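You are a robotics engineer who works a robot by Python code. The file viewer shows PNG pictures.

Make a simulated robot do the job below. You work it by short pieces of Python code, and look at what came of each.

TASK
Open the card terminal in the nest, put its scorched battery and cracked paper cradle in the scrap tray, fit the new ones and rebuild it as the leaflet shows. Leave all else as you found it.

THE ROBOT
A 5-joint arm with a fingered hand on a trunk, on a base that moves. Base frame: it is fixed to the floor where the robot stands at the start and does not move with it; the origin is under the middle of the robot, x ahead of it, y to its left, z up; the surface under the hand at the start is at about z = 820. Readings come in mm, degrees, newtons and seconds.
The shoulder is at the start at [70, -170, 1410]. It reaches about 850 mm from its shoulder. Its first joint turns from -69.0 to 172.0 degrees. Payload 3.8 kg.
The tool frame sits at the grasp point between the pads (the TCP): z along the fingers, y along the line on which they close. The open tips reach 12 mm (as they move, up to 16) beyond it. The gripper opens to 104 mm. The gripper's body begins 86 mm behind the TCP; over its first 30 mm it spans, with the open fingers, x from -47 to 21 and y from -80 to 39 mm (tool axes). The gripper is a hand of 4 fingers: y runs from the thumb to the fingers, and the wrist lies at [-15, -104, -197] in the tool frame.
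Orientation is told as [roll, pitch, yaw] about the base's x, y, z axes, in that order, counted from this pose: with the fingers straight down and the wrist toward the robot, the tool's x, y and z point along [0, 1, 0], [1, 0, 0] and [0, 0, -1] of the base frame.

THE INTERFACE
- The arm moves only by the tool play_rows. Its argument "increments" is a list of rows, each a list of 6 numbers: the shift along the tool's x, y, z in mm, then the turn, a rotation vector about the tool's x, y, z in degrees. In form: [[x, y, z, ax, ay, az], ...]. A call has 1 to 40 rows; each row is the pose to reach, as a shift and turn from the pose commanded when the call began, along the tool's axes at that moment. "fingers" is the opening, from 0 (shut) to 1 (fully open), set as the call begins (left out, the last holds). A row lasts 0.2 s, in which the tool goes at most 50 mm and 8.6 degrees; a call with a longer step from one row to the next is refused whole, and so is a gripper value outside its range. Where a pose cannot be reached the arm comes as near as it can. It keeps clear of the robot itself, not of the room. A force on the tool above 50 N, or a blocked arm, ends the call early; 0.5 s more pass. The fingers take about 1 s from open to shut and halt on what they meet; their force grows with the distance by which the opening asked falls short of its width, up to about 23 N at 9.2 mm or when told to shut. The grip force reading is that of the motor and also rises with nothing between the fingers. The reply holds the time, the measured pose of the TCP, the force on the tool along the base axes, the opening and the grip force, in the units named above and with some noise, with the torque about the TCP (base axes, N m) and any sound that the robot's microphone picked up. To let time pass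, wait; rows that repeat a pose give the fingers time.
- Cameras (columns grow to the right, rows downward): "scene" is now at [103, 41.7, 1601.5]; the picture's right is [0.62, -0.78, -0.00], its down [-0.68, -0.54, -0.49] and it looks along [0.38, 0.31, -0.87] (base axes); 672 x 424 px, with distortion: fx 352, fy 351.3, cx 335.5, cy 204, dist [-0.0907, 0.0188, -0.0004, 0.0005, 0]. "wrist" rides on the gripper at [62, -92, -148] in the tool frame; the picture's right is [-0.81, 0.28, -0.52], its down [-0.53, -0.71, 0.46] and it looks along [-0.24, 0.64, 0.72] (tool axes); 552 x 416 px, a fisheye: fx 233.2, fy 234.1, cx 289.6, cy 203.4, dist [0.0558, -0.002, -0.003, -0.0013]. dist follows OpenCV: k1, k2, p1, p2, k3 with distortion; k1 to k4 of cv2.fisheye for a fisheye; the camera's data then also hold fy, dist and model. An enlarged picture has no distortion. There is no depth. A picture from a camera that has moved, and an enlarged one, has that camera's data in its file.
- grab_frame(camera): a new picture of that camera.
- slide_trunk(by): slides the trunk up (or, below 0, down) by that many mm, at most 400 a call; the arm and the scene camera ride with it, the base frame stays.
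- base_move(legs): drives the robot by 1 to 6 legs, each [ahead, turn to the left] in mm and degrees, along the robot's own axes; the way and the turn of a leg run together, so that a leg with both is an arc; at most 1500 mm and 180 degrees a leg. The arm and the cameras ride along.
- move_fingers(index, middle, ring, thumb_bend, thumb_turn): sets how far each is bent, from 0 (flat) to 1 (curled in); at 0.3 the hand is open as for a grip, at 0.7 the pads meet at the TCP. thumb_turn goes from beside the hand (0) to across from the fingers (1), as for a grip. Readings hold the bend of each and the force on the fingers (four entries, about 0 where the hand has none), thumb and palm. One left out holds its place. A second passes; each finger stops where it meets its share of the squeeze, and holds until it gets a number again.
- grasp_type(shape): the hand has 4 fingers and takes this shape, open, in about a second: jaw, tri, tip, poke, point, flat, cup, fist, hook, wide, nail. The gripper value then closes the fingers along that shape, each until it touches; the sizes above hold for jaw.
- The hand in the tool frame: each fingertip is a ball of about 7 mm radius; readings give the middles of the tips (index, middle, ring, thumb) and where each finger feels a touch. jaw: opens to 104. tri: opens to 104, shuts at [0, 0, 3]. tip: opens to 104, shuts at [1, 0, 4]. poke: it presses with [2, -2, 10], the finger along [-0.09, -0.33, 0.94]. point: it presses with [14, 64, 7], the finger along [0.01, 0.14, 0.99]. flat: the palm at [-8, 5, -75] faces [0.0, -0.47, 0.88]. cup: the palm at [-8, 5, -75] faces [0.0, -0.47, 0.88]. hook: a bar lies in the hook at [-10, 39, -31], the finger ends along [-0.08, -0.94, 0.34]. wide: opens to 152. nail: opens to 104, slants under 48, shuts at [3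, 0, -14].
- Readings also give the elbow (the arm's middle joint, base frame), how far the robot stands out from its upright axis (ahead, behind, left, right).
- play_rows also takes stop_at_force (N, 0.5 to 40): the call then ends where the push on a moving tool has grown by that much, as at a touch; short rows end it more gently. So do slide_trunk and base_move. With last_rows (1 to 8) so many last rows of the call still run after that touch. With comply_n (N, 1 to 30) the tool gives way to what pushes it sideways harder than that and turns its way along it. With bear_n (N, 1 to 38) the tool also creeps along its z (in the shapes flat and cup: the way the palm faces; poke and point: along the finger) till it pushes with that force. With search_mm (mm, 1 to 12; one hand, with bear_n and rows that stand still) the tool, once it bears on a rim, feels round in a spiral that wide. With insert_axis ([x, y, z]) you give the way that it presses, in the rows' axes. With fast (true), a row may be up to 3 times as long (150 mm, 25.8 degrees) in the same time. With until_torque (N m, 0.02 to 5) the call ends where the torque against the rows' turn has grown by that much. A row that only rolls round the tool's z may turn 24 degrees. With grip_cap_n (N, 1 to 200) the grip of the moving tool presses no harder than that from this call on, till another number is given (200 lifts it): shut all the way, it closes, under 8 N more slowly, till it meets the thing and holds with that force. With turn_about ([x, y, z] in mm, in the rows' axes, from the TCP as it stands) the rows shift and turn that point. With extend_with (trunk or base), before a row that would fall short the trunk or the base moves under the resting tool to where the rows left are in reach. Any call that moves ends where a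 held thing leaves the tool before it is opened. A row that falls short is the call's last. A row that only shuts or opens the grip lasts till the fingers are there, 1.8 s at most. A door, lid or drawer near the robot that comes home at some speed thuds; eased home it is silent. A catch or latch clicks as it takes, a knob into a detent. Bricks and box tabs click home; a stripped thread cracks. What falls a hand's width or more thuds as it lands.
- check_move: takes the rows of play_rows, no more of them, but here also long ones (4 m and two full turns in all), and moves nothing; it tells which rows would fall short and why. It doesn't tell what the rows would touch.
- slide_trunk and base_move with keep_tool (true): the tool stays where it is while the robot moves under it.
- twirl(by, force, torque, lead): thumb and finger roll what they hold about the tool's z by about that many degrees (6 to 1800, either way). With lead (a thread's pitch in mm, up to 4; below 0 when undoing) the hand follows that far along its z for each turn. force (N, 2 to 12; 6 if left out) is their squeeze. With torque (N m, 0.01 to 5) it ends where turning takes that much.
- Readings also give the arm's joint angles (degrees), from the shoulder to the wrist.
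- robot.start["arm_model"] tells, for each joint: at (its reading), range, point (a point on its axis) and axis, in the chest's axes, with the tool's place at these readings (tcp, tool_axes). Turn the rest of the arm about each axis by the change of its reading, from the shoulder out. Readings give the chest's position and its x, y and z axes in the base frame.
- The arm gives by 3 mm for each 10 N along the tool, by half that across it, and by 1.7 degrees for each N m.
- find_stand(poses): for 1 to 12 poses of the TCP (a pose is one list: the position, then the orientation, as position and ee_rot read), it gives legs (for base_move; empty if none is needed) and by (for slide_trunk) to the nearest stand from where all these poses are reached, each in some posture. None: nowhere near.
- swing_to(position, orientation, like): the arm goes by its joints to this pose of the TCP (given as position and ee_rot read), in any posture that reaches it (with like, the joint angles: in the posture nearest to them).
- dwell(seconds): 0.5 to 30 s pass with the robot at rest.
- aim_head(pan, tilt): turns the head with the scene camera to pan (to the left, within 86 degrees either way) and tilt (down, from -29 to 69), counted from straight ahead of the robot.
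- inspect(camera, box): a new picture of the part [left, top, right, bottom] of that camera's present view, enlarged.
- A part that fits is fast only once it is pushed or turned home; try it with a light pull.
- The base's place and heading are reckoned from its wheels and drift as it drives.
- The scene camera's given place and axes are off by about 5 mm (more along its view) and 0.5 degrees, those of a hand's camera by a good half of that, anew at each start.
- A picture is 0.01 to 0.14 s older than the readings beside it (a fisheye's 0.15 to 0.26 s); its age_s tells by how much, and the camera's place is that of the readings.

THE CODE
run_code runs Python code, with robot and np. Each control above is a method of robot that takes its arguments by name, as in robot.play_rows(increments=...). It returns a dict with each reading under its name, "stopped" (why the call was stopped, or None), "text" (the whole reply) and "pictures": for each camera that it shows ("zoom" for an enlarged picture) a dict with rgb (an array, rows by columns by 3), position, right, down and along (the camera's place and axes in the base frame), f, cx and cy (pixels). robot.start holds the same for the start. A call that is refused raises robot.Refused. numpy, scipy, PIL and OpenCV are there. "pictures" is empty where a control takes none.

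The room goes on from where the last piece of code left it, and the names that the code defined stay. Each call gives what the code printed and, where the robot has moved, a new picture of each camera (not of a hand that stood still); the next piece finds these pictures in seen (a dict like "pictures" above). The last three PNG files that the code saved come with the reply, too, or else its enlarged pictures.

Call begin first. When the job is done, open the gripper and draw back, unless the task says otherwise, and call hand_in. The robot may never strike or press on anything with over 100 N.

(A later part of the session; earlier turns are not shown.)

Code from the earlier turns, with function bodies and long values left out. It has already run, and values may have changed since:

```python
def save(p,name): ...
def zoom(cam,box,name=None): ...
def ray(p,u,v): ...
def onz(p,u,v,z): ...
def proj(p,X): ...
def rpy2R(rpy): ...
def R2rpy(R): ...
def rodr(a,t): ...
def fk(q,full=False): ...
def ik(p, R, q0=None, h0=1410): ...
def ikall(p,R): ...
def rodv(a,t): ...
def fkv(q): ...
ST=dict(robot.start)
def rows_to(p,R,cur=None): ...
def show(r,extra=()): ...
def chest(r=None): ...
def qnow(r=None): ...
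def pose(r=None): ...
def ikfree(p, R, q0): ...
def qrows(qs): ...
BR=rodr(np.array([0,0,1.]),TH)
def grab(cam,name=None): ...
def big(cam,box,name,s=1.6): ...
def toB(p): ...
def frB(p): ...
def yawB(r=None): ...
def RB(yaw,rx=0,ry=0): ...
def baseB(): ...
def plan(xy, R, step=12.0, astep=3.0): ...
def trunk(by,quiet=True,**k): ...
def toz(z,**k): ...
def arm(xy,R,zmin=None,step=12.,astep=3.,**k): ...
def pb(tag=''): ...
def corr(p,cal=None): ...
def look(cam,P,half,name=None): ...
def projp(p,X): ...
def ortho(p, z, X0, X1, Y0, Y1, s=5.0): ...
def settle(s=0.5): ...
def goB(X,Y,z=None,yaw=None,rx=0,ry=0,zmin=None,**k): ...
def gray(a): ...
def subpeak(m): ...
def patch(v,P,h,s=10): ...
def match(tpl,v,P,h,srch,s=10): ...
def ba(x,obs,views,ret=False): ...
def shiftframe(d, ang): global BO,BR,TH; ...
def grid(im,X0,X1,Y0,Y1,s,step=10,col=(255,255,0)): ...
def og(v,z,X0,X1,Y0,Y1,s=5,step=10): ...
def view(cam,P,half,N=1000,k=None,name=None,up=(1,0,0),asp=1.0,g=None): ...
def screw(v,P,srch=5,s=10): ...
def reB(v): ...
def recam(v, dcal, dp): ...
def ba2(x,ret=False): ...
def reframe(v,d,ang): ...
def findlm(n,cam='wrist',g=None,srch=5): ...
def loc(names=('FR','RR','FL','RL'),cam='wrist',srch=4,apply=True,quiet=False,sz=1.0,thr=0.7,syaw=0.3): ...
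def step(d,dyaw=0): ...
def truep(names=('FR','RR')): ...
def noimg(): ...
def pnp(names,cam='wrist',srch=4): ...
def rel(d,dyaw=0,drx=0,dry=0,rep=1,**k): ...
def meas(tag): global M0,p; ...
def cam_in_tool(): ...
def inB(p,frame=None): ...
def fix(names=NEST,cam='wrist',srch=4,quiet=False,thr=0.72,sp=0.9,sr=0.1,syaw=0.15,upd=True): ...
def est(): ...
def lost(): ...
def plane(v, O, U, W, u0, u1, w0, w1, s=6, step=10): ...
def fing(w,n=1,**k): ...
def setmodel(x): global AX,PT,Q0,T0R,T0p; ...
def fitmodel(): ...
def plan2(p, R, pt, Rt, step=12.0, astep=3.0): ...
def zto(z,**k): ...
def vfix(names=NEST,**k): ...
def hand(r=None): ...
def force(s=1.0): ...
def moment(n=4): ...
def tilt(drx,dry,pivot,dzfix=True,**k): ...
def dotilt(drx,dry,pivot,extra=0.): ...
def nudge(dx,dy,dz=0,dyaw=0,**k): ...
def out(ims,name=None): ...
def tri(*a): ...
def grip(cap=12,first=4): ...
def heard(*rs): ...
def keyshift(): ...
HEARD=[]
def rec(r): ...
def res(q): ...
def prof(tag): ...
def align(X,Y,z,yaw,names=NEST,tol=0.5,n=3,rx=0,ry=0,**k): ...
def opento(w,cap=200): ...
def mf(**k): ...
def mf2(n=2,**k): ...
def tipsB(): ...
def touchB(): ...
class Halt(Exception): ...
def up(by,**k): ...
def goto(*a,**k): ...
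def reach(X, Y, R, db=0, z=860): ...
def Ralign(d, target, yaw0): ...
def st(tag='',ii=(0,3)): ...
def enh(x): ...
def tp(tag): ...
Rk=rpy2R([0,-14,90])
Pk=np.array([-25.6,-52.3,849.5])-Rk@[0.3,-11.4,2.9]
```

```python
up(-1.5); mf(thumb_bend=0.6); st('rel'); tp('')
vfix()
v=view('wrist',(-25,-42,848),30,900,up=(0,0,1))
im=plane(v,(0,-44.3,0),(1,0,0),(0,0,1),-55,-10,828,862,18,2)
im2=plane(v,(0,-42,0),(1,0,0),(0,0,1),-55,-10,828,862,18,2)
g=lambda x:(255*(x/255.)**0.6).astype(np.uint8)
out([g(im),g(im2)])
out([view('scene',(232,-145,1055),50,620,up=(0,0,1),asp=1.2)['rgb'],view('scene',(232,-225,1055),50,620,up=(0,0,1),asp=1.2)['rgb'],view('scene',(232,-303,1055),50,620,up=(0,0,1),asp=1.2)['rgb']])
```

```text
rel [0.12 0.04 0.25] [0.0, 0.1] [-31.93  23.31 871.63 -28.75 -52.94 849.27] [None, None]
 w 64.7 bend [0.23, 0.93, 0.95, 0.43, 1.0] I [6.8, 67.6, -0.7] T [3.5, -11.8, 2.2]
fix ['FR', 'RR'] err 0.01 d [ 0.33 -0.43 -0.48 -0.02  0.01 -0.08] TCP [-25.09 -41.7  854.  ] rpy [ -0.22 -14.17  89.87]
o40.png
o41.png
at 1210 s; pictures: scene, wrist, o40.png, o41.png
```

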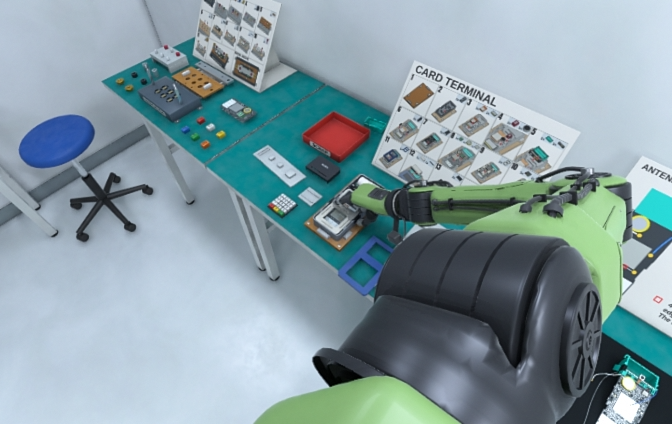

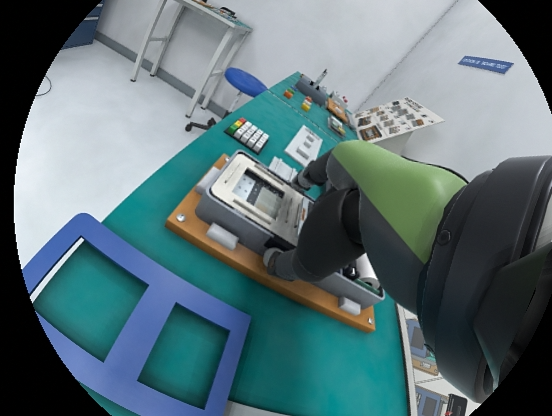

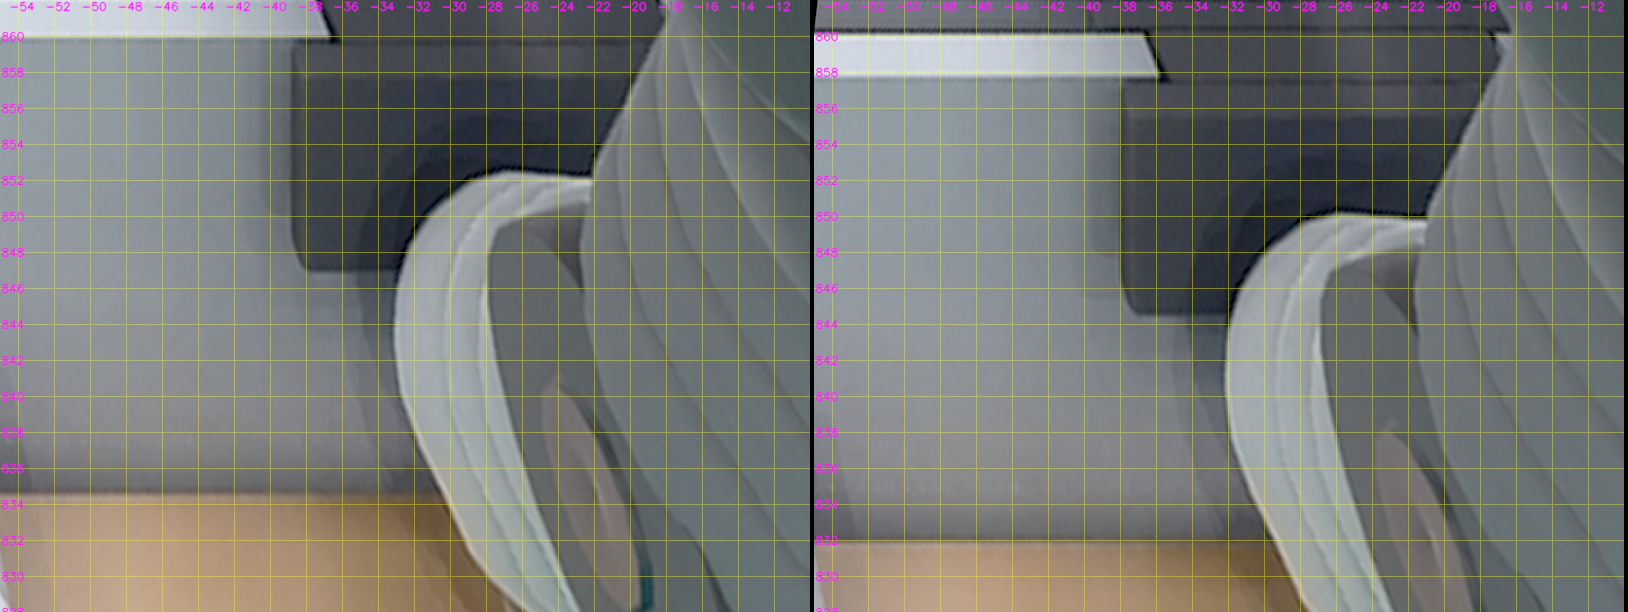

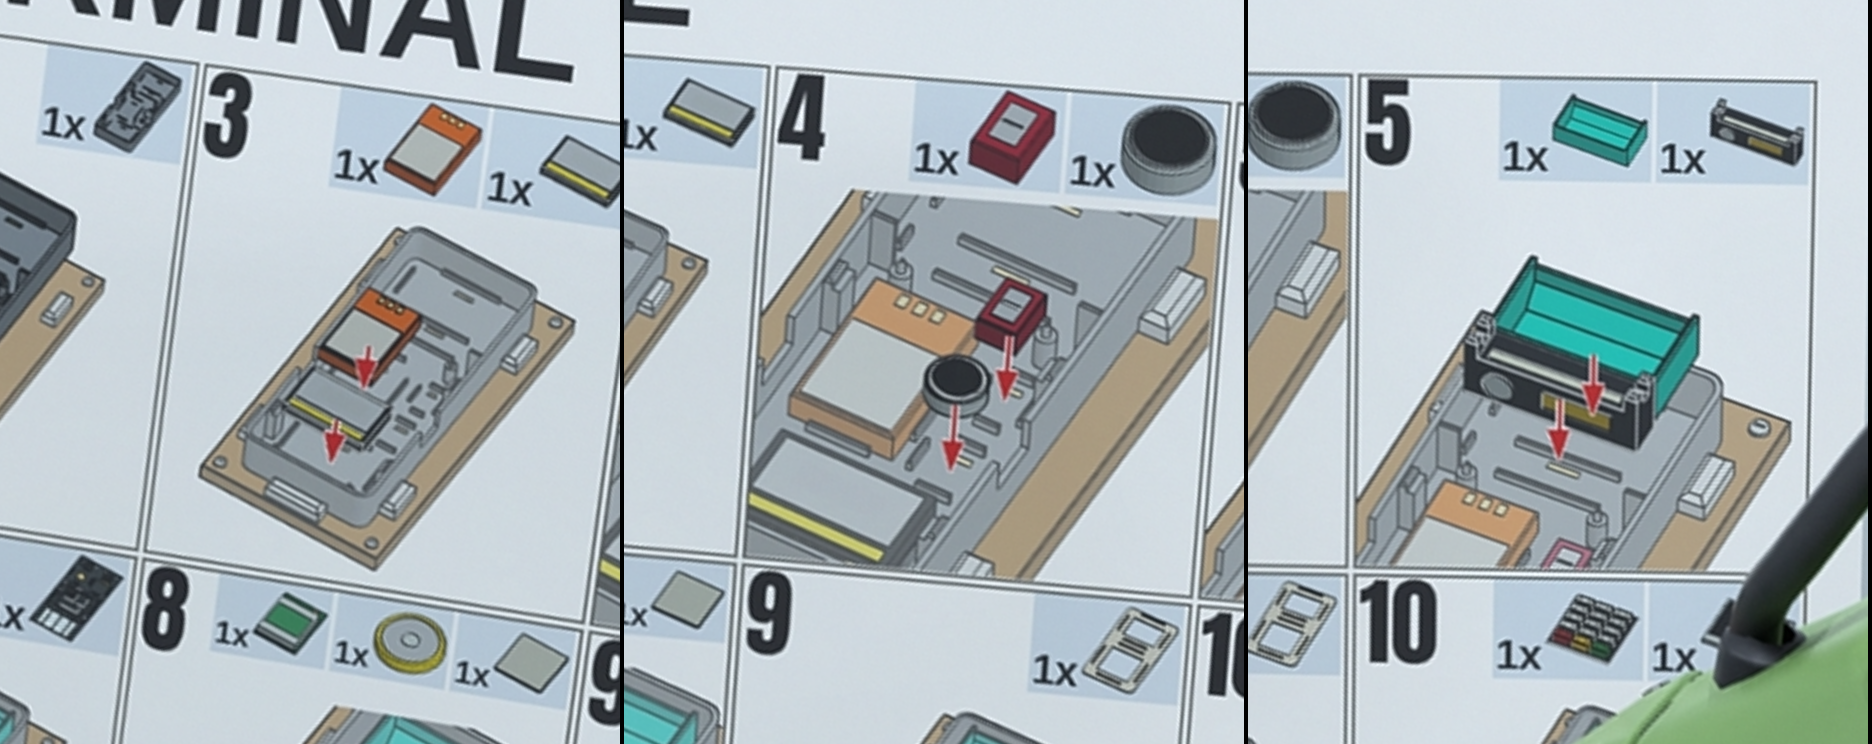

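```python
def fric(n=6,step=-1.3,tag=''):
    o=[]
    for i in range(n):
        up(step); f=force(0.8); o.append(f)
    o=np.array(o); print(tag,'N',np.round(np.hypot(o[:,0],o[:,1]),1),'V',np.round(o[:,2],1),'mu',np.round(o[:,2]/np.hypot(o[:,0],o[:,1]),2)); st()
rec(robot.play_rows(increments=[[0]*6],grip_cap_n=8)); mf(thumb_bend=0.55,index=0.1); settle(); tp('')
zto(890); opento(104); 
goto(12,0,None,90,zmin=885); align(12,0,885,90)
zto(858,stop_at_force=3); grip(5,4)
fric(7,tag='both pads at 84')
opento(104); zto(885)
noimg()
```

```text
w 88.9 bend [0.17, 0.93, 0.95, 0.55, 1.0] I [8.7, 74.7, -4.9] T [-2.2, -28.2, 3.5]
aligned [ 12.36   0.4  885.62] [ 0.16  0.15 89.93] tries 3
w 79.5 ff 5.2 [4.6, 0.1, 0.0, 0.0, 5.9, 0.0] tips [[0.2, 46.6, 3.9], [-9.3, -3.5, -56.7], [-24.9, -4.3, -63.3], [-0.7, -47.0, 3.0]] F [0.2, -1.6, 0.5] M [0.01, -0.01, 0.0]
touch [[0.5, 41.6, 3.4], None, None, [0.1, -42.1, 1.5]] F [-0.03 -1.17  0.37]
both pads at 84 N [1.5 2.  2.4 2.4 2.6 2.4 2.6] V [3.2 5.  5.2 5.2 5.4 5.4 5.2] mu [2.12 2.52 2.16 2.15 2.06 2.28 2.01]
 [-0.09 -2.8   5.09] [4.0, 6.6] [ 12.8   46.59 844.58  12.6  -47.9  846.83] [array([ 12.2,  40.8, 844.5]), array([ 11.9, -43.4, 847.5])]
at 1253 s; pictures: scene, wrist, a.png
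```

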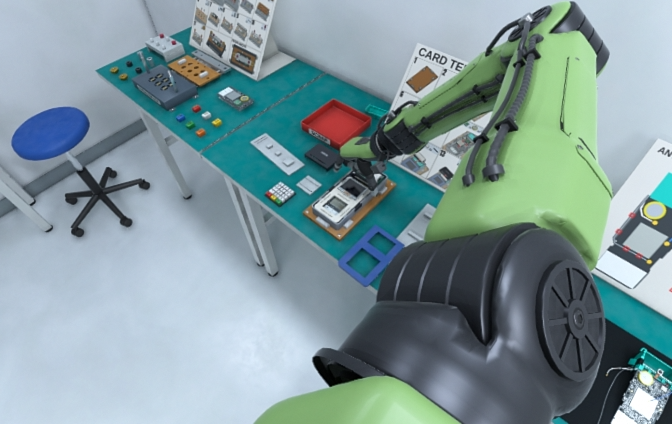

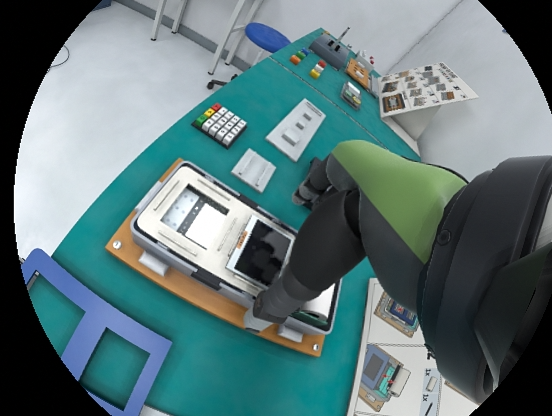

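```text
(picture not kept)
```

```python
zto(905); opento(30); mf(index=0.5,thumb_bend=0.25); settle(); tp('')
R9=rpy2R([0,0,90]); ti=np.array([6,33,3.9]); P=np.array([-69,0,0])-R9@ti; print(P)
goto(P[0],P[1],None,90,zmin=890); align(P[0],P[1],880,90)
zto(861.5,stop_at_force=3); st('861.5')
for i in range(8):
    up(-0.7); f=st('z%.1f'%est()[0][2])
    if f[2]>5: break
vfix(); tp('')
out([view('wrist',(-70,0,854),35,800)['rgb'],view('scene',(-70,0,855),45,800,up=(0,0,1))['rgb']])
```

```text
w 81.1 bend [0.5, 0.93, 0.95, 0.33, 1.0] I [5.8, 33.1, 3.5] T [-6.2, -62.4, -0.3]
[-63.  -33.    3.9]
aligned [-63.06 -33.25 880.77] [ 0.25  0.25 89.95] tries 2
861.5 [ 0.3   0.22 -0.14] [0.1, 0.0] [-68.85  -0.16 857.88 -57.12 -96.75 862.15] [None, None]
z860.8 [ 0.03 -0.03  0.24] [0.0, 0.1] [-68.85  -0.16 857.18 -57.12 -96.75 861.45] [None, None]
z860.1 [ 0.21 -0.24  0.  ] [0.0, 0.0] [-68.85  -0.16 856.48 -57.12 -96.75 860.75] [None, None]
z859.4 [0.1  0.2  1.42] [1.0, 0.0] [-67.85  -0.46 854.88 -57.12 -96.75 860.05] [array([-72.8,   1.8, 846.9]), None]
z858.7 [-0.6   0.31  2.48] [4.0, 0.0] [-68.15  -0.86 854.58 -57.12 -96.75 859.35] [array([-72.4,   1.6, 847.1]), None]
z858.0 [-0.35  0.45  5.44] [3.4, 0.0] [-67.44   0.44 854.87 -57.12 -96.75 858.65] [array([-70.7,   1.8, 846.7]), None]
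fix ['FR', 'RR', 'FL'] err 0.01 d [-0.68 -0.58 -1.51 -0.07  0.04  0.11] TCP [-63.35 -32.54 857.78] rpy [ 0.17  0.08 89.9 ]
 w 84.7 bend [0.48, 0.93, 0.95, 0.34, 1.0] I [9.5, 36.3, 4.2] T [-6.0, -63.5, -0.4]
o42.png
at 1276 s; pictures: scene, wrist, o42.png
```

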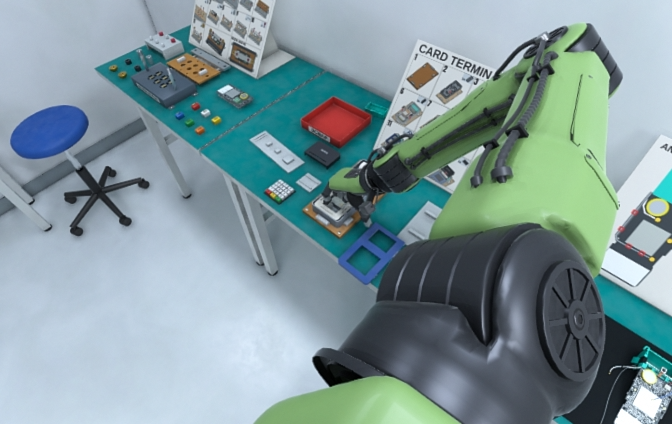

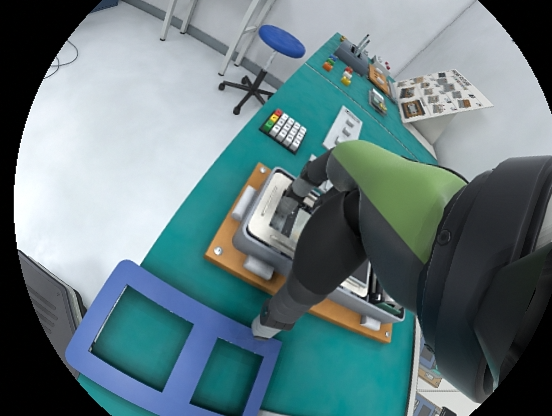

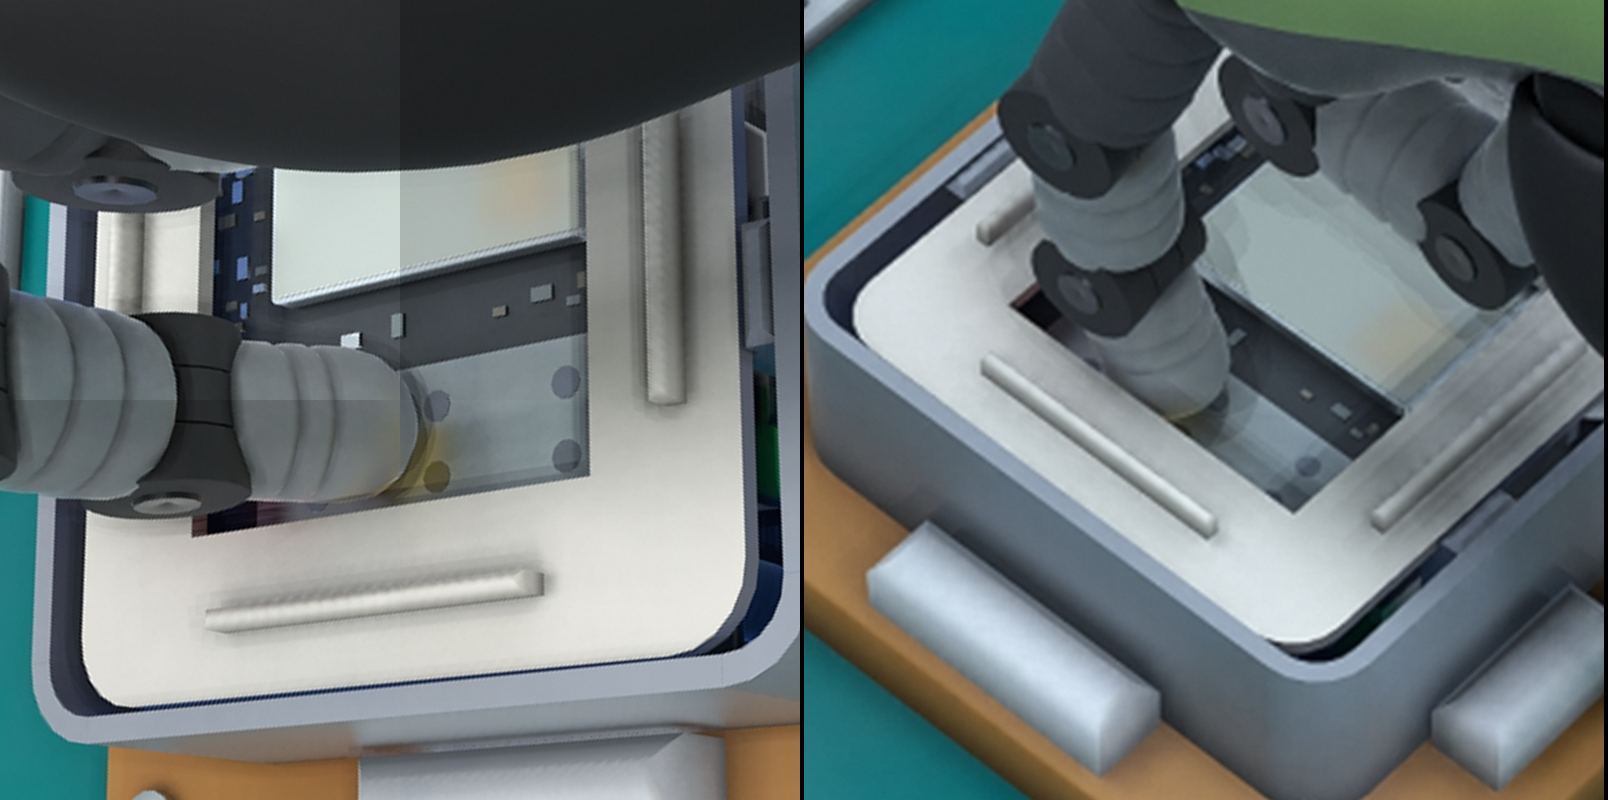

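```python
zto(885); mf(index=0.33,thumb_bend=0.25); settle(); tp('')
for rx in (-8,8): print(rx,(rpy2R([rx,0,90])@[0,0,1]).round(2),reach(-65,-55,rpy2R([rx,0,90])))
rx=-8 if (rpy2R([-8,0,90])@[0,0,1])[0]<0 else 8
R9=rpy2R([rx,0,90]); ti=np.array([6,55,3.5]); P=np.array([-70,0,854.5])-R9@ti; print(P)
goto(P[0],P[1],None,90,rx=rx,zmin=880); align(P[0],P[1],878,90,rx=rx)
zto(P[2]+2,stop_at_force=3); st('')
for i in range(9):
    up(-0.7); f=st('z%.1f'%est()[0][2])
    if f[2]>4: break
vfix(); tp('')
out([view('wrist',(-70,0,854),35,800)['rgb'],view('scene',(-70,0,855),45,800,up=(0,0,1))['rgb']])
```

```text
w 102.9 bend [0.34, 0.93, 0.95, 0.29, 0.99] I [6.9, 54.5, 4.6] T [-6.0, -63.5, -0.4]
-8 [ 0.14 -0.   -0.99] (array([-53.,  88., 113., -31.,  86.]), 1303, True)
8 [-0.14  0.   -0.99] (array([-53.,  86., 102.,  -7.,  94.]), 1315, True)
[-63.57 -55.   857.13]
aligned [-63.95 -54.82 878.89] [ 7.93 -0.12 90.09] tries 3
 [-0.44  0.04  0.05] [0.0, 0.0] [ -71.2    -0.32  855.7   -57.86 -118.31  858.56] [None, None]
z858.4 [ 0.43 -0.11  0.2 ] [0.0, 0.0] [ -71.2    -0.32  855.    -57.86 -118.31  857.86] [None, None]
z857.7 [-0.09 -0.07 -0.38] [0.0, 0.0] [ -71.2    -0.32  854.3   -57.86 -118.31  857.16] [None, None]
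z857.0 [0.22 0.02 0.01] [0.1, 0.0] [ -71.2    -0.32  853.6   -57.86 -118.31  856.46] [None, None]
z856.3 [-0.13 -0.17  0.09] [0.3, 0.0] [ -70.44    1.08  854.01  -57.86 -118.31  855.76] [None, None]
z855.6 [-0.33  0.15  0.2 ] [0.6, 0.0] [ -70.78    2.88  853.77  -57.86 -118.31  855.06] [array([-71.3,   3. , 848.4]), None]
z854.9 [-0.03 -0.22  0.28] [0.7, 0.1] [ -70.9     3.17  853.69  -57.86 -118.31  854.36] [array([-71. ,   3.1, 847. ]), None]
z854.2 [-0.28  0.6   1.6 ] [2.0, 0.1] [ -70.91    2.78  852.18  -57.86 -118.31  853.66] [array([-70.2,   3.8, 846.6]), None]
z853.5 [-0.01 -0.52  3.34] [3.6, 0.1] [ -70.91    2.78  851.48  -57.86 -118.31  852.96] [array([-70. ,   3.3, 846.7]), None]
z852.8 [-0.3  -0.24  3.4 ] [3.5, 0.0] [ -70.91    2.78  850.78  -57.86 -118.31  852.26] [array([-70.3,   3.1, 845.9]), None]
fix ['FR', 'RR', 'FL'] err 0.02 d [-0.11  0.14  0.45 -0.01 -0.05  0.11] TCP [-64.27 -53.81 853.71] rpy [ 7.96 -0.5  90.09]
 w 106.3 bend [0.3, 0.93, 0.95, 0.25, 0.99] I [6.5, 57.6, 3.1] T [-6.0, -63.5, -0.4]
o43.png
at 1300 s; pictures: scene, wrist, o43.png
```

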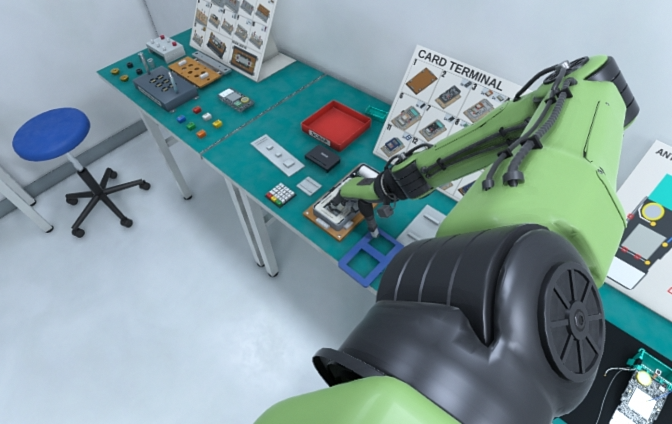

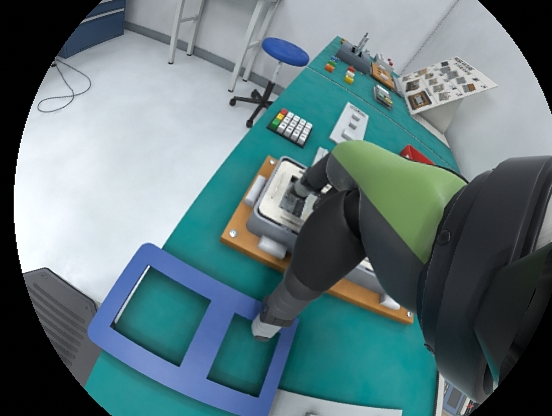

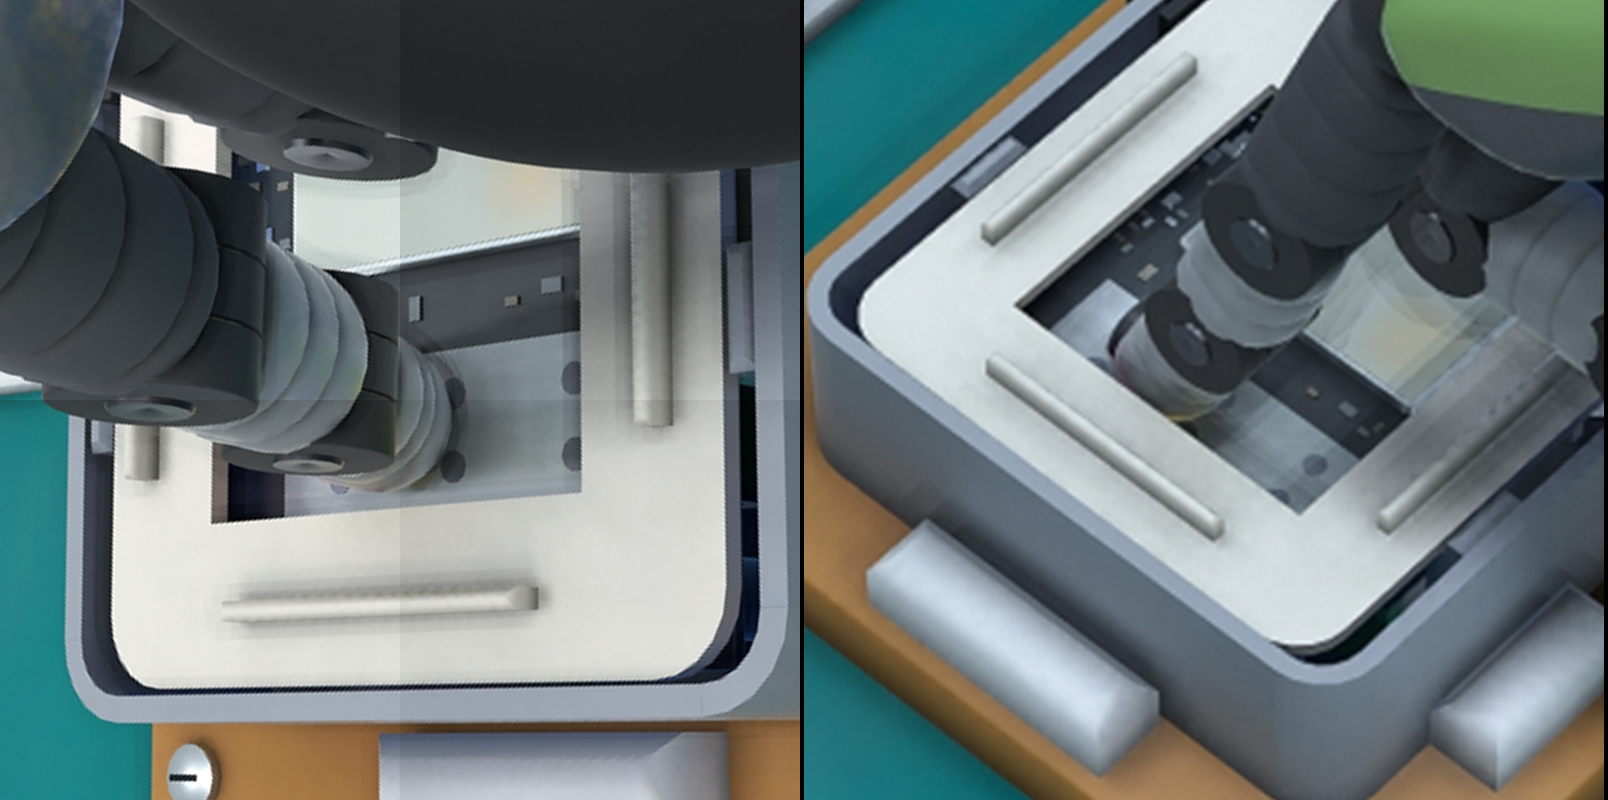

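```python
for i in range(14):
    p=est()[0]; nudge(-1.2 if i<3 else -0.9,0); f=st('x%.1f z%.1f'%tuple(est()[0][[0,2]]),ii=(0,)); print('      ',ST['fingertips'][0])
    if f[0]>8: break
vfix(); tp('')
out([view('wrist',(-70,0,854),35,800)['rgb'],view('scene',(-70,0,855),45,800,up=(0,0,1))['rgb']])
```

```text
x-65.5 z853.9 [ 0.44 -0.61  3.96] [4.0] [-71.19   3.49 852.38] [array([-71.9,   3.9, 847. ])]
       [5.3, 57.3, 2.8]
x-66.7 z854.1 [ 0.44 -0.29  3.55] [3.5] [-72.39   3.49 852.59] [array([-73.1,   4.2, 847.5])]
       [5.3, 57.3, 2.8]
x-67.9 z854.3 [ 0.45 -0.45  1.93] [2.1] [-74.     4.69 853.48] [array([-75.1,   5. , 847.7])]
       [5.8, 58.5, 2.2]
x-68.8 z854.5 [ 1.38 -0.1   1.92] [2.9] [-73.87   5.89 853.81] [array([-77. ,   6.2, 850.1])]
       [4.8, 59.7, 1.9]
x-69.7 z854.7 [1.16 0.13 2.03] [3.1] [-74.77   5.89 853.98] [array([-78.1,   6.3, 851.4])]
       [4.8, 59.7, 1.9]
x-70.6 z854.8 [2.04 0.15 2.13] [3.6] [-75.67   5.89 854.16] [array([-78.3,   6.1, 851.5])]
       [4.8, 59.7, 1.9]
x-71.5 z855.0 [2.7  0.03 1.98] [4.6] [-75.5    6.38 854.79] [array([-78.9,   6. , 852.2])]
       [3.8, 60.2, 1.3]
x-72.4 z855.2 [ 3.32 -0.32  2.4 ] [5.3] [-76.4    6.38 854.97] [array([-79.9,   5.9, 852.5])]
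       [3.8, 60.2, 1.3]
x-73.3 z855.4 [4.04 0.15 1.95] [5.4] [-77.3    6.38 855.16] [array([-80.5,   6.1, 853.8])]
       [3.8, 60.2, 1.3]
x-74.2 z855.6 [ 4.36 -0.27  1.21] [5.6] [-77.99   5.39 854.7 ] [array([-81.4,   4.6, 854.5])]
       [3.5, 59.2, 1.9]
x-75.1 z855.8 [ 4.65 -0.37  1.36] [5.8] [-78.89   5.39 854.89] [array([-82.5,   5. , 855.2])]
       [3.5, 59.2, 1.9]
x-76.0 z856.0 [ 5.18 -0.27  1.03] [5.9] [-79.42   5.69 854.83] [array([-83.8,   5.1, 854.1])]
       [3.1, 59.5, 2.1]
x-76.9 z856.2 [5.78 0.09 1.54] [7.3] [-79.41   5.4  855.01] [array([-83.8,   6.1, 855.3])]
       [2.2, 59.2, 2.0]
x-77.8 z856.4 [ 5.87 -0.29  1.48] [7.4] [-80.31   5.4  855.22] [array([-83.6,   5.5, 855.4])]
       [2.2, 59.2, 2.0]
fix ['FR', 'FL'] err 0.02 d [-0.01  0.56 -0.29 -0.01  0.    0.04] TCP [-73.78 -54.47 854.22] rpy [ 7.83 -0.19 89.31]
 w 108.5 bend [0.29, 0.93, 0.95, 0.25, 0.99] I [2.2, 59.2, 2.0] T [-6.0, -63.5, -0.4]
o44.png
at 1317 s; pictures: scene, wrist, o44.png
```

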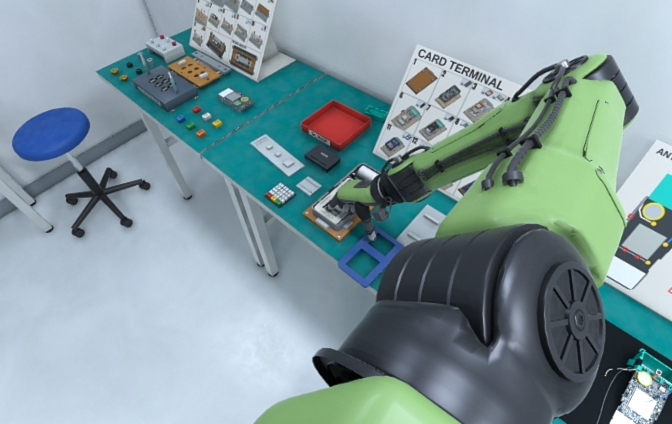

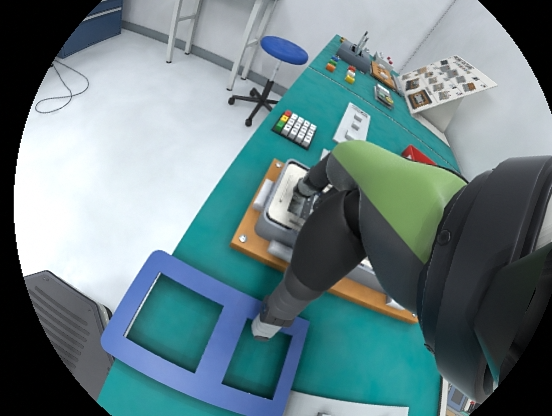

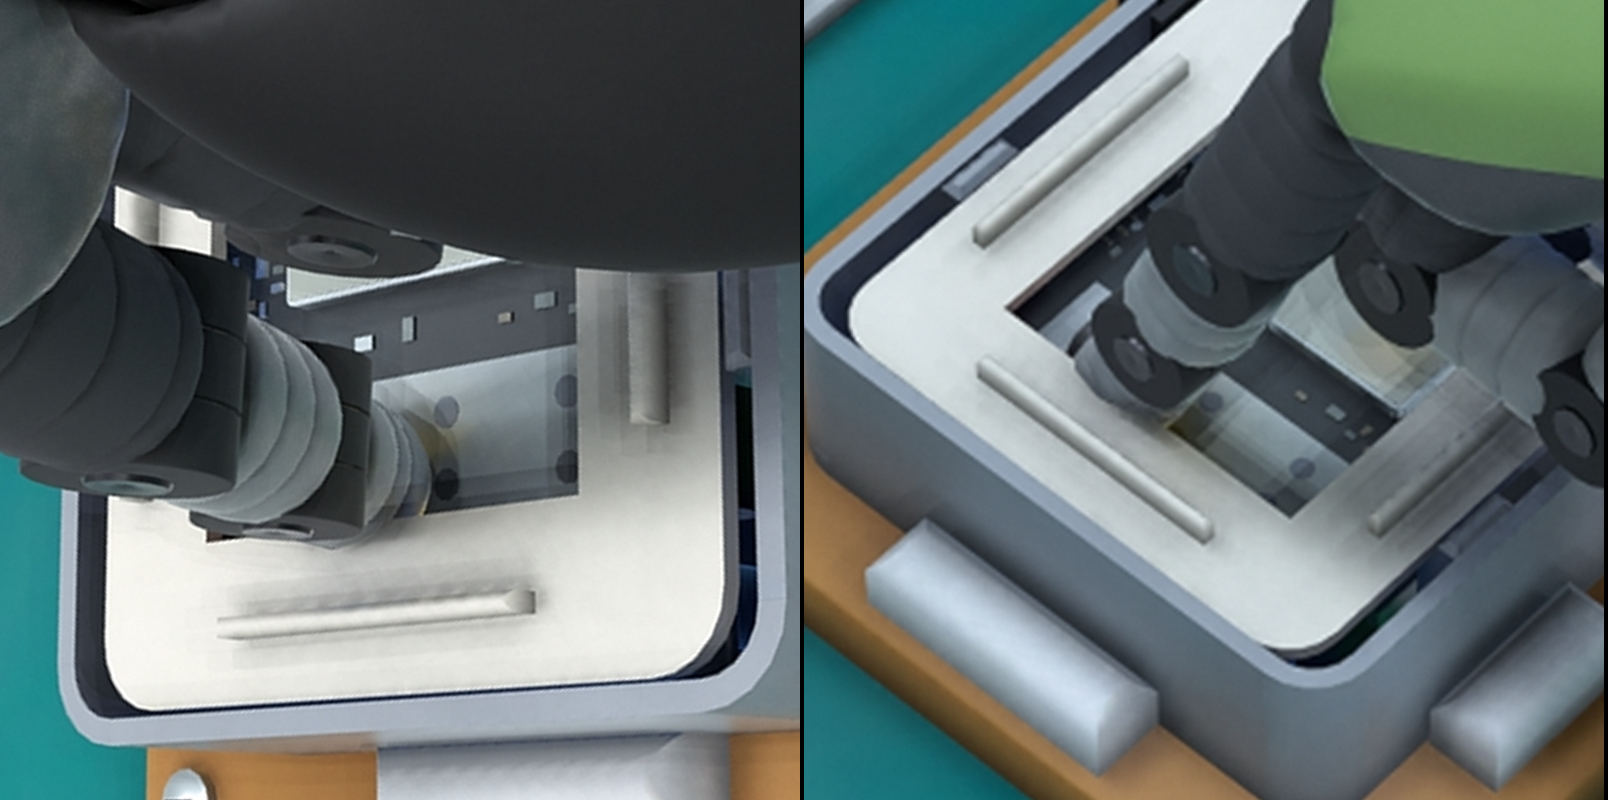

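```python
n0=len(HEARD)
for i in range(3):
    nudge(-0.9,0); up(-0.2); f=st('push',ii=(0,))
for i in range(9):
    up(0.8); f=st('up%d'%i,ii=(0,)); print('      ',ST['fingertips'][0])
    if len(HEARD)>n0 or f[0]<4: break
vfix(); tp('')
out([view('wrist',(-70,0,854),45,800)['rgb'],view('scene',(-70,0,855),55,800,up=(0,0,1))['rgb']])
```

```text
push [ 6.45 -0.27  1.33] [7.6] [-76.42   4.76 852.74] [array([-79.9,   5.6, 853.3])]
push [6.59 0.17 1.35] [7.8] [-77.32   4.76 852.75] [array([-81.3,   6.1, 853.6])]
push [ 6.65 -0.07  1.04] [8.0] [-78.22   4.76 852.76] [array([-81.5,   6.2, 853.1])]
up0 [ 7.06 -0.41  1.47] [8.1] [-78.22   4.76 853.56] [array([-81. ,   5.7, 854. ])]
       [2.2, 59.2, 2.0]
   >> 1323.1 heard: pop
t 1323.1 pos [461.6, 124.8, 854.9] rot [7.9, -0.1, 97.9] F [6.3, 1.2, 0.9] w 107.7 h 1307.8 q [-52.6, 86.2, 104.2, -10.2, 93.9] stop None
   !! heard: pop
up1 [ 6.26 -0.16  0.54] [6.7] [-78.22   4.76 854.36] [array([-81.9,   5.4, 854.9])]
       [2.2, 59.2, 2.0]
fix ['FR', 'FL'] err 0.03 d [ 1.12 -0.6   0.85  0.04 -0.04  0.06] TCP [-74.82 -54.64 855.16] rpy [ 7.84 -0.05 89.24]
 w 107.7 bend [0.29, 0.93, 0.95, 0.25, 0.99] I [2.2, 59.2, 2.0] T [-6.0, -63.5, -0.4]
o45.png
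at 1324 s; pictures: scene, wrist, o45.png
```

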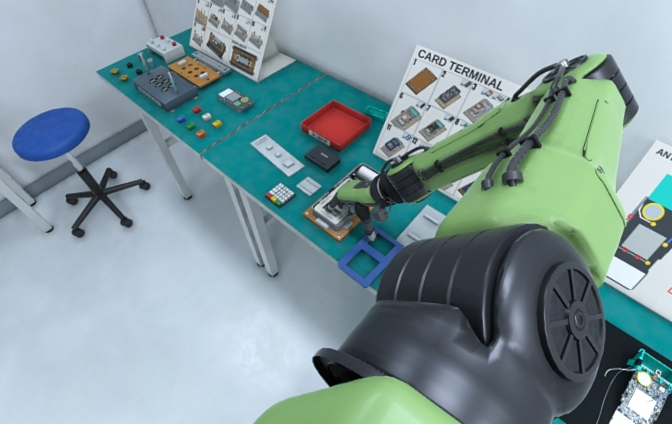

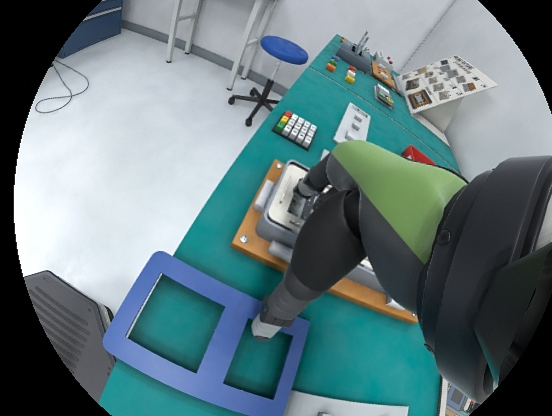

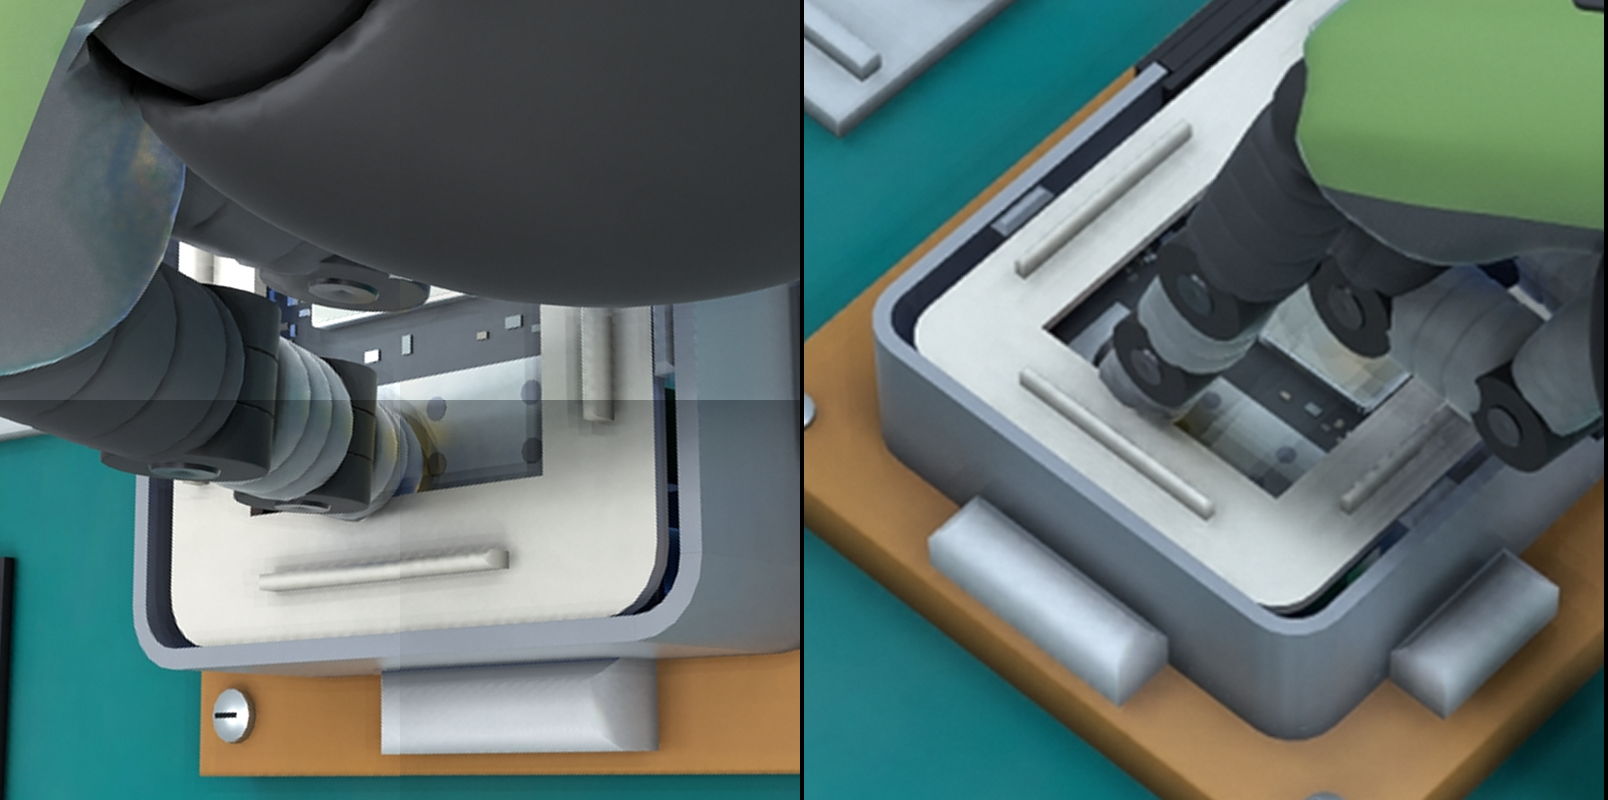

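```python
n0=len(HEARD)
nudge(4,0); st(ii=(0,)); nudge(4,0); st(ii=(0,)); nudge(3,0); st(ii=(0,))
lost(); zto(900); opento(104); goto(85,10,None,90,zmin=895); vfix()
va=view('wrist',(38,0,858),48,1000); 
goto(20,60,None,90,zmin=895); vfix()
vb=view('wrist',(38,0,858),48,1000)
g=lambda x:(255*(x/255.)**0.65).astype(np.uint8)
out([g(va['rgb'])[:, :940],g(vb['rgb'])[:,:940]]); print(HEARD[n0:])
```

```text
[ 3.89  0.4  -0.79] [3.8] [-73.34   4.8  853.95] [array([-79. ,   3.9, 853.5])]
 [ 2.18  0.36 -0.89] [1.9] [-71.63   4.43 853.46] [array([-76.3,   4.8, 854.5])]
 [ 0.39 -0.27 -0.3 ] [0.1] [-69.23   3.64 852.83] [None]
  (fell short, again)
  (fell short, again)
fix ['FR', 'RR'] err 0.01 d [ 0.63  1.49  0.48  0.07 -0.03 -0.02] TCP [ 84.34  10.12 901.4 ] rpy [-0.01 -0.05 89.98]
fix ['FR', 'RR', 'FL'] err 0.04 d [-0.19  1.15  0.12  0.02 -0.01 -0.06] TCP [ 20.74  60.14 901.4 ] rpy [-0.02  0.1  89.96]
o46.png
[]
at 1342 s; pictures: scene, wrist, o46.png
```

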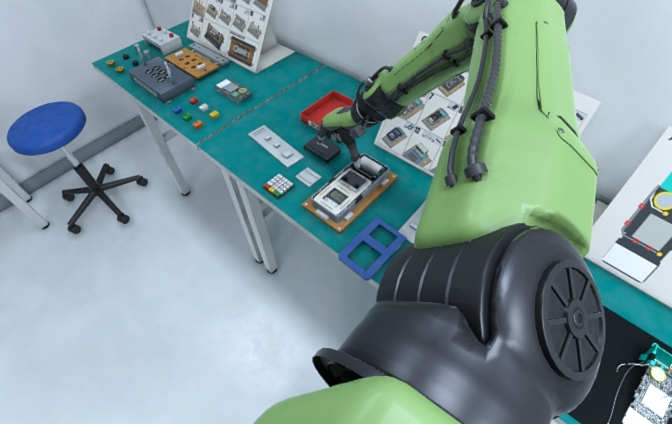

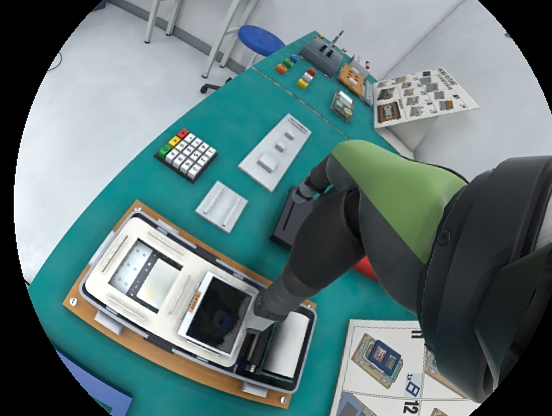

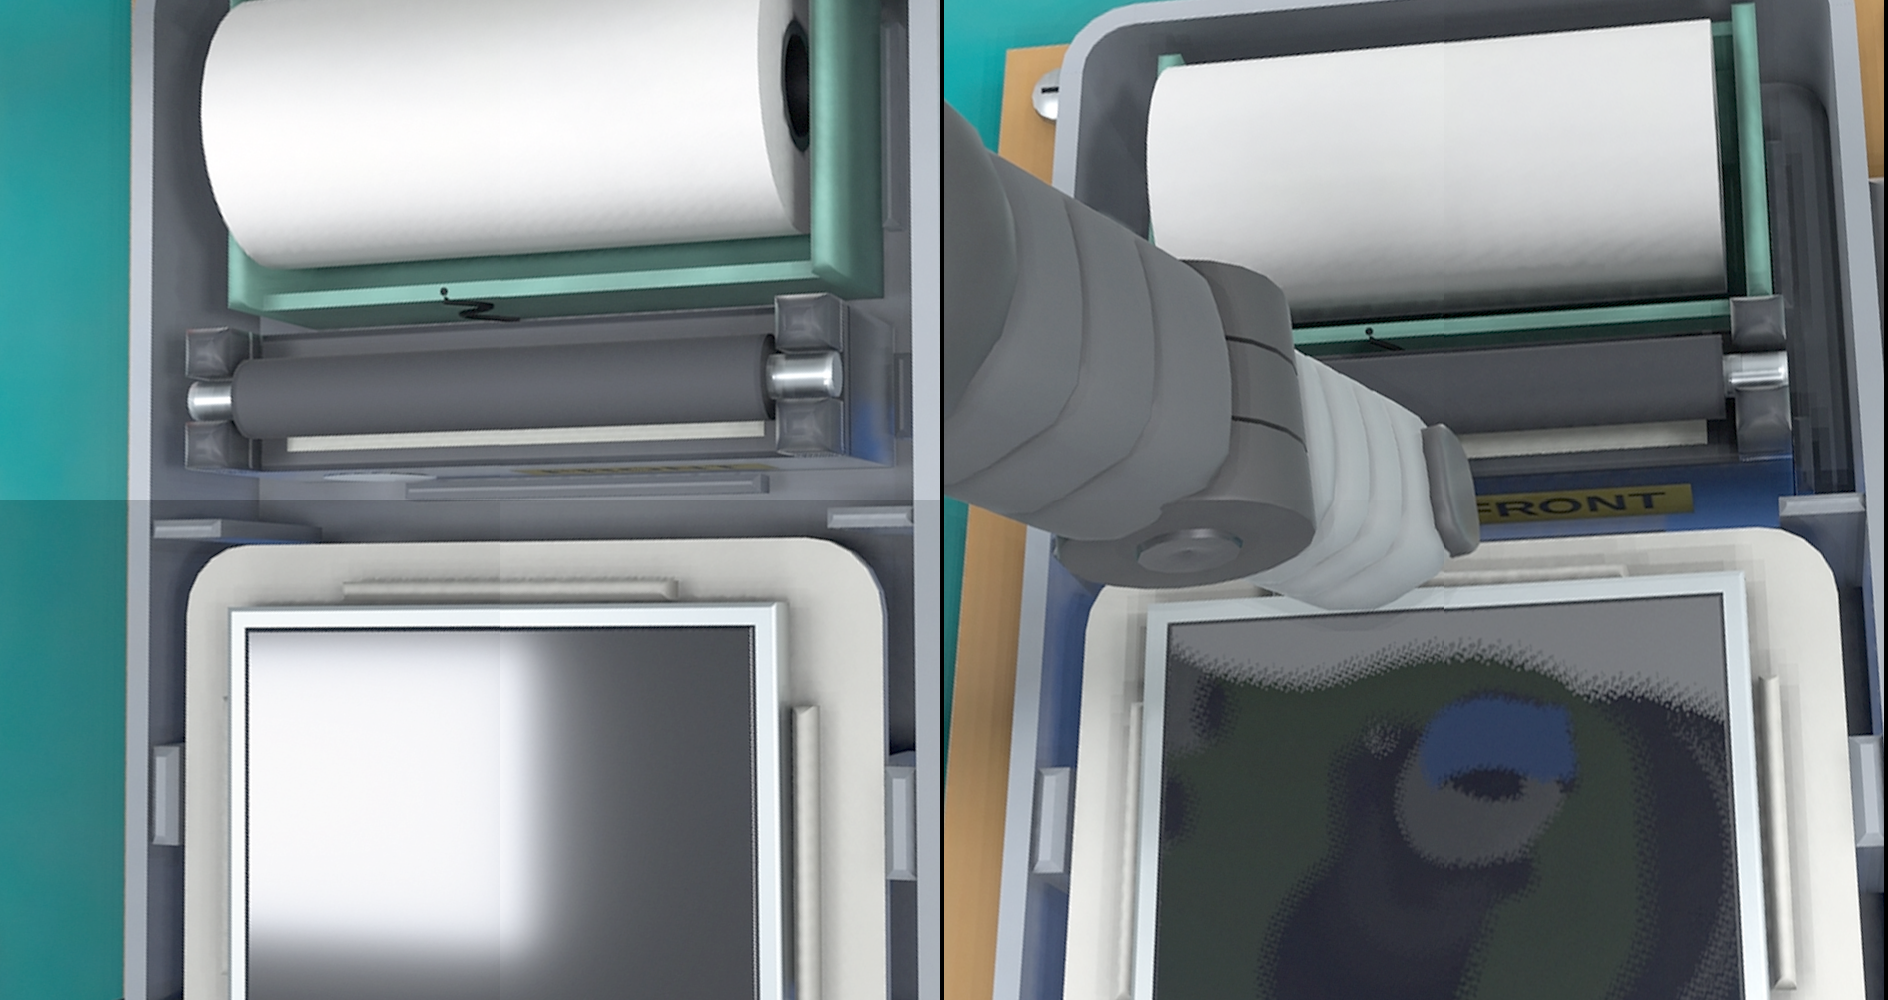

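```python
opento(30); mf(index=0.33,thumb_bend=0.25); settle(); tp('')
R9=rpy2R([0,0,90]); ti=np.array([6,55.5,3.7]); P=np.array([-90.3,0,866])-R9@ti; print(P)
goto(P[0],P[1],None,90,zmin=890); align(P[0],P[1],880,90,tol=0.35)
v=view('wrist',(-80,0,857),40,900)
zto(P[2]+1,stop_at_force=2); st('',ii=(0,)); n0=len(HEARD)
for i in range(9):
    up(-0.6); f=st('z%.1f'%est()[0][2],ii=(0,))
    if f[2]>2.4 or len(HEARD)>n0: break
vfix(); tp('')
out([og(v,858.5,-102,-70,-30,30,12,2)])
out([view('wrist',(-30,-10,856),80,900)['rgb'],view('scene',(-40,0,855),70,900,up=(0,0,1))['rgb']])
```

```text
w 103.1 bend [0.34, 0.93, 0.95, 0.26, 0.98] I [6.3, 54.4, 4.0] T [-7.8, -62.9, -0.9]
[-84.3 -55.5 869.7]
aligned [-84.32 -55.64 880.24] [-0.01  0.07 89.98] tries 3
 [ 0.13  0.18 -0.29] [0.0] [-90.6   -1.24 866.63] [None]
z870.1 [-0.23  0.01 -0.32] [0.0] [-90.6   -1.24 866.03] [None]
z869.5 [ 0.01 -0.23  0.11] [0.0] [-90.6   -1.24 865.43] [None]
z868.9 [-0.13 -0.04 -0.04] [0.0] [-90.6   -1.24 864.83] [None]
z868.3 [-0.15  0.55  1.24] [0.9] [-89.9   -0.04 864.73] [array([-90.1,  -0.8, 857.8])]
z867.7 [0.01 0.09 0.36] [0.0] [-90.49   6.36 865.62] [None]
z867.1 [-0.15 -0.07  0.51] [0.7] [-90.09   3.66 864.12] [array([-88.6,   3.3, 858.4])]
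z866.5 [-0.32 -0.1   0.75] [0.2] [-95.3    1.06 863.52] [None]
   >> 1368.8 heard: snap
z865.9 [-2.21  1.35  2.63] [3.9] [-89.9   -3.74 861.63] [array([-86.2,   0.8, 856.4])]
fix ['FR', 'RR', 'FL'] err 0.04 d [-0.28  0.34 -0.47 -0.02 -0.05 -0.04] TCP [-85.67 -55.08 866.63] rpy [-0.01 -0.08 90.12]
 w 104.3 bend [0.32, 0.93, 0.95, 0.27, 0.98] I [6.3, 56.0, 4.3] T [-6.0, -61.9, -0.9]
o47.png
o48.png
at 1369 s; pictures: scene, wrist, o47.png, o48.png
```

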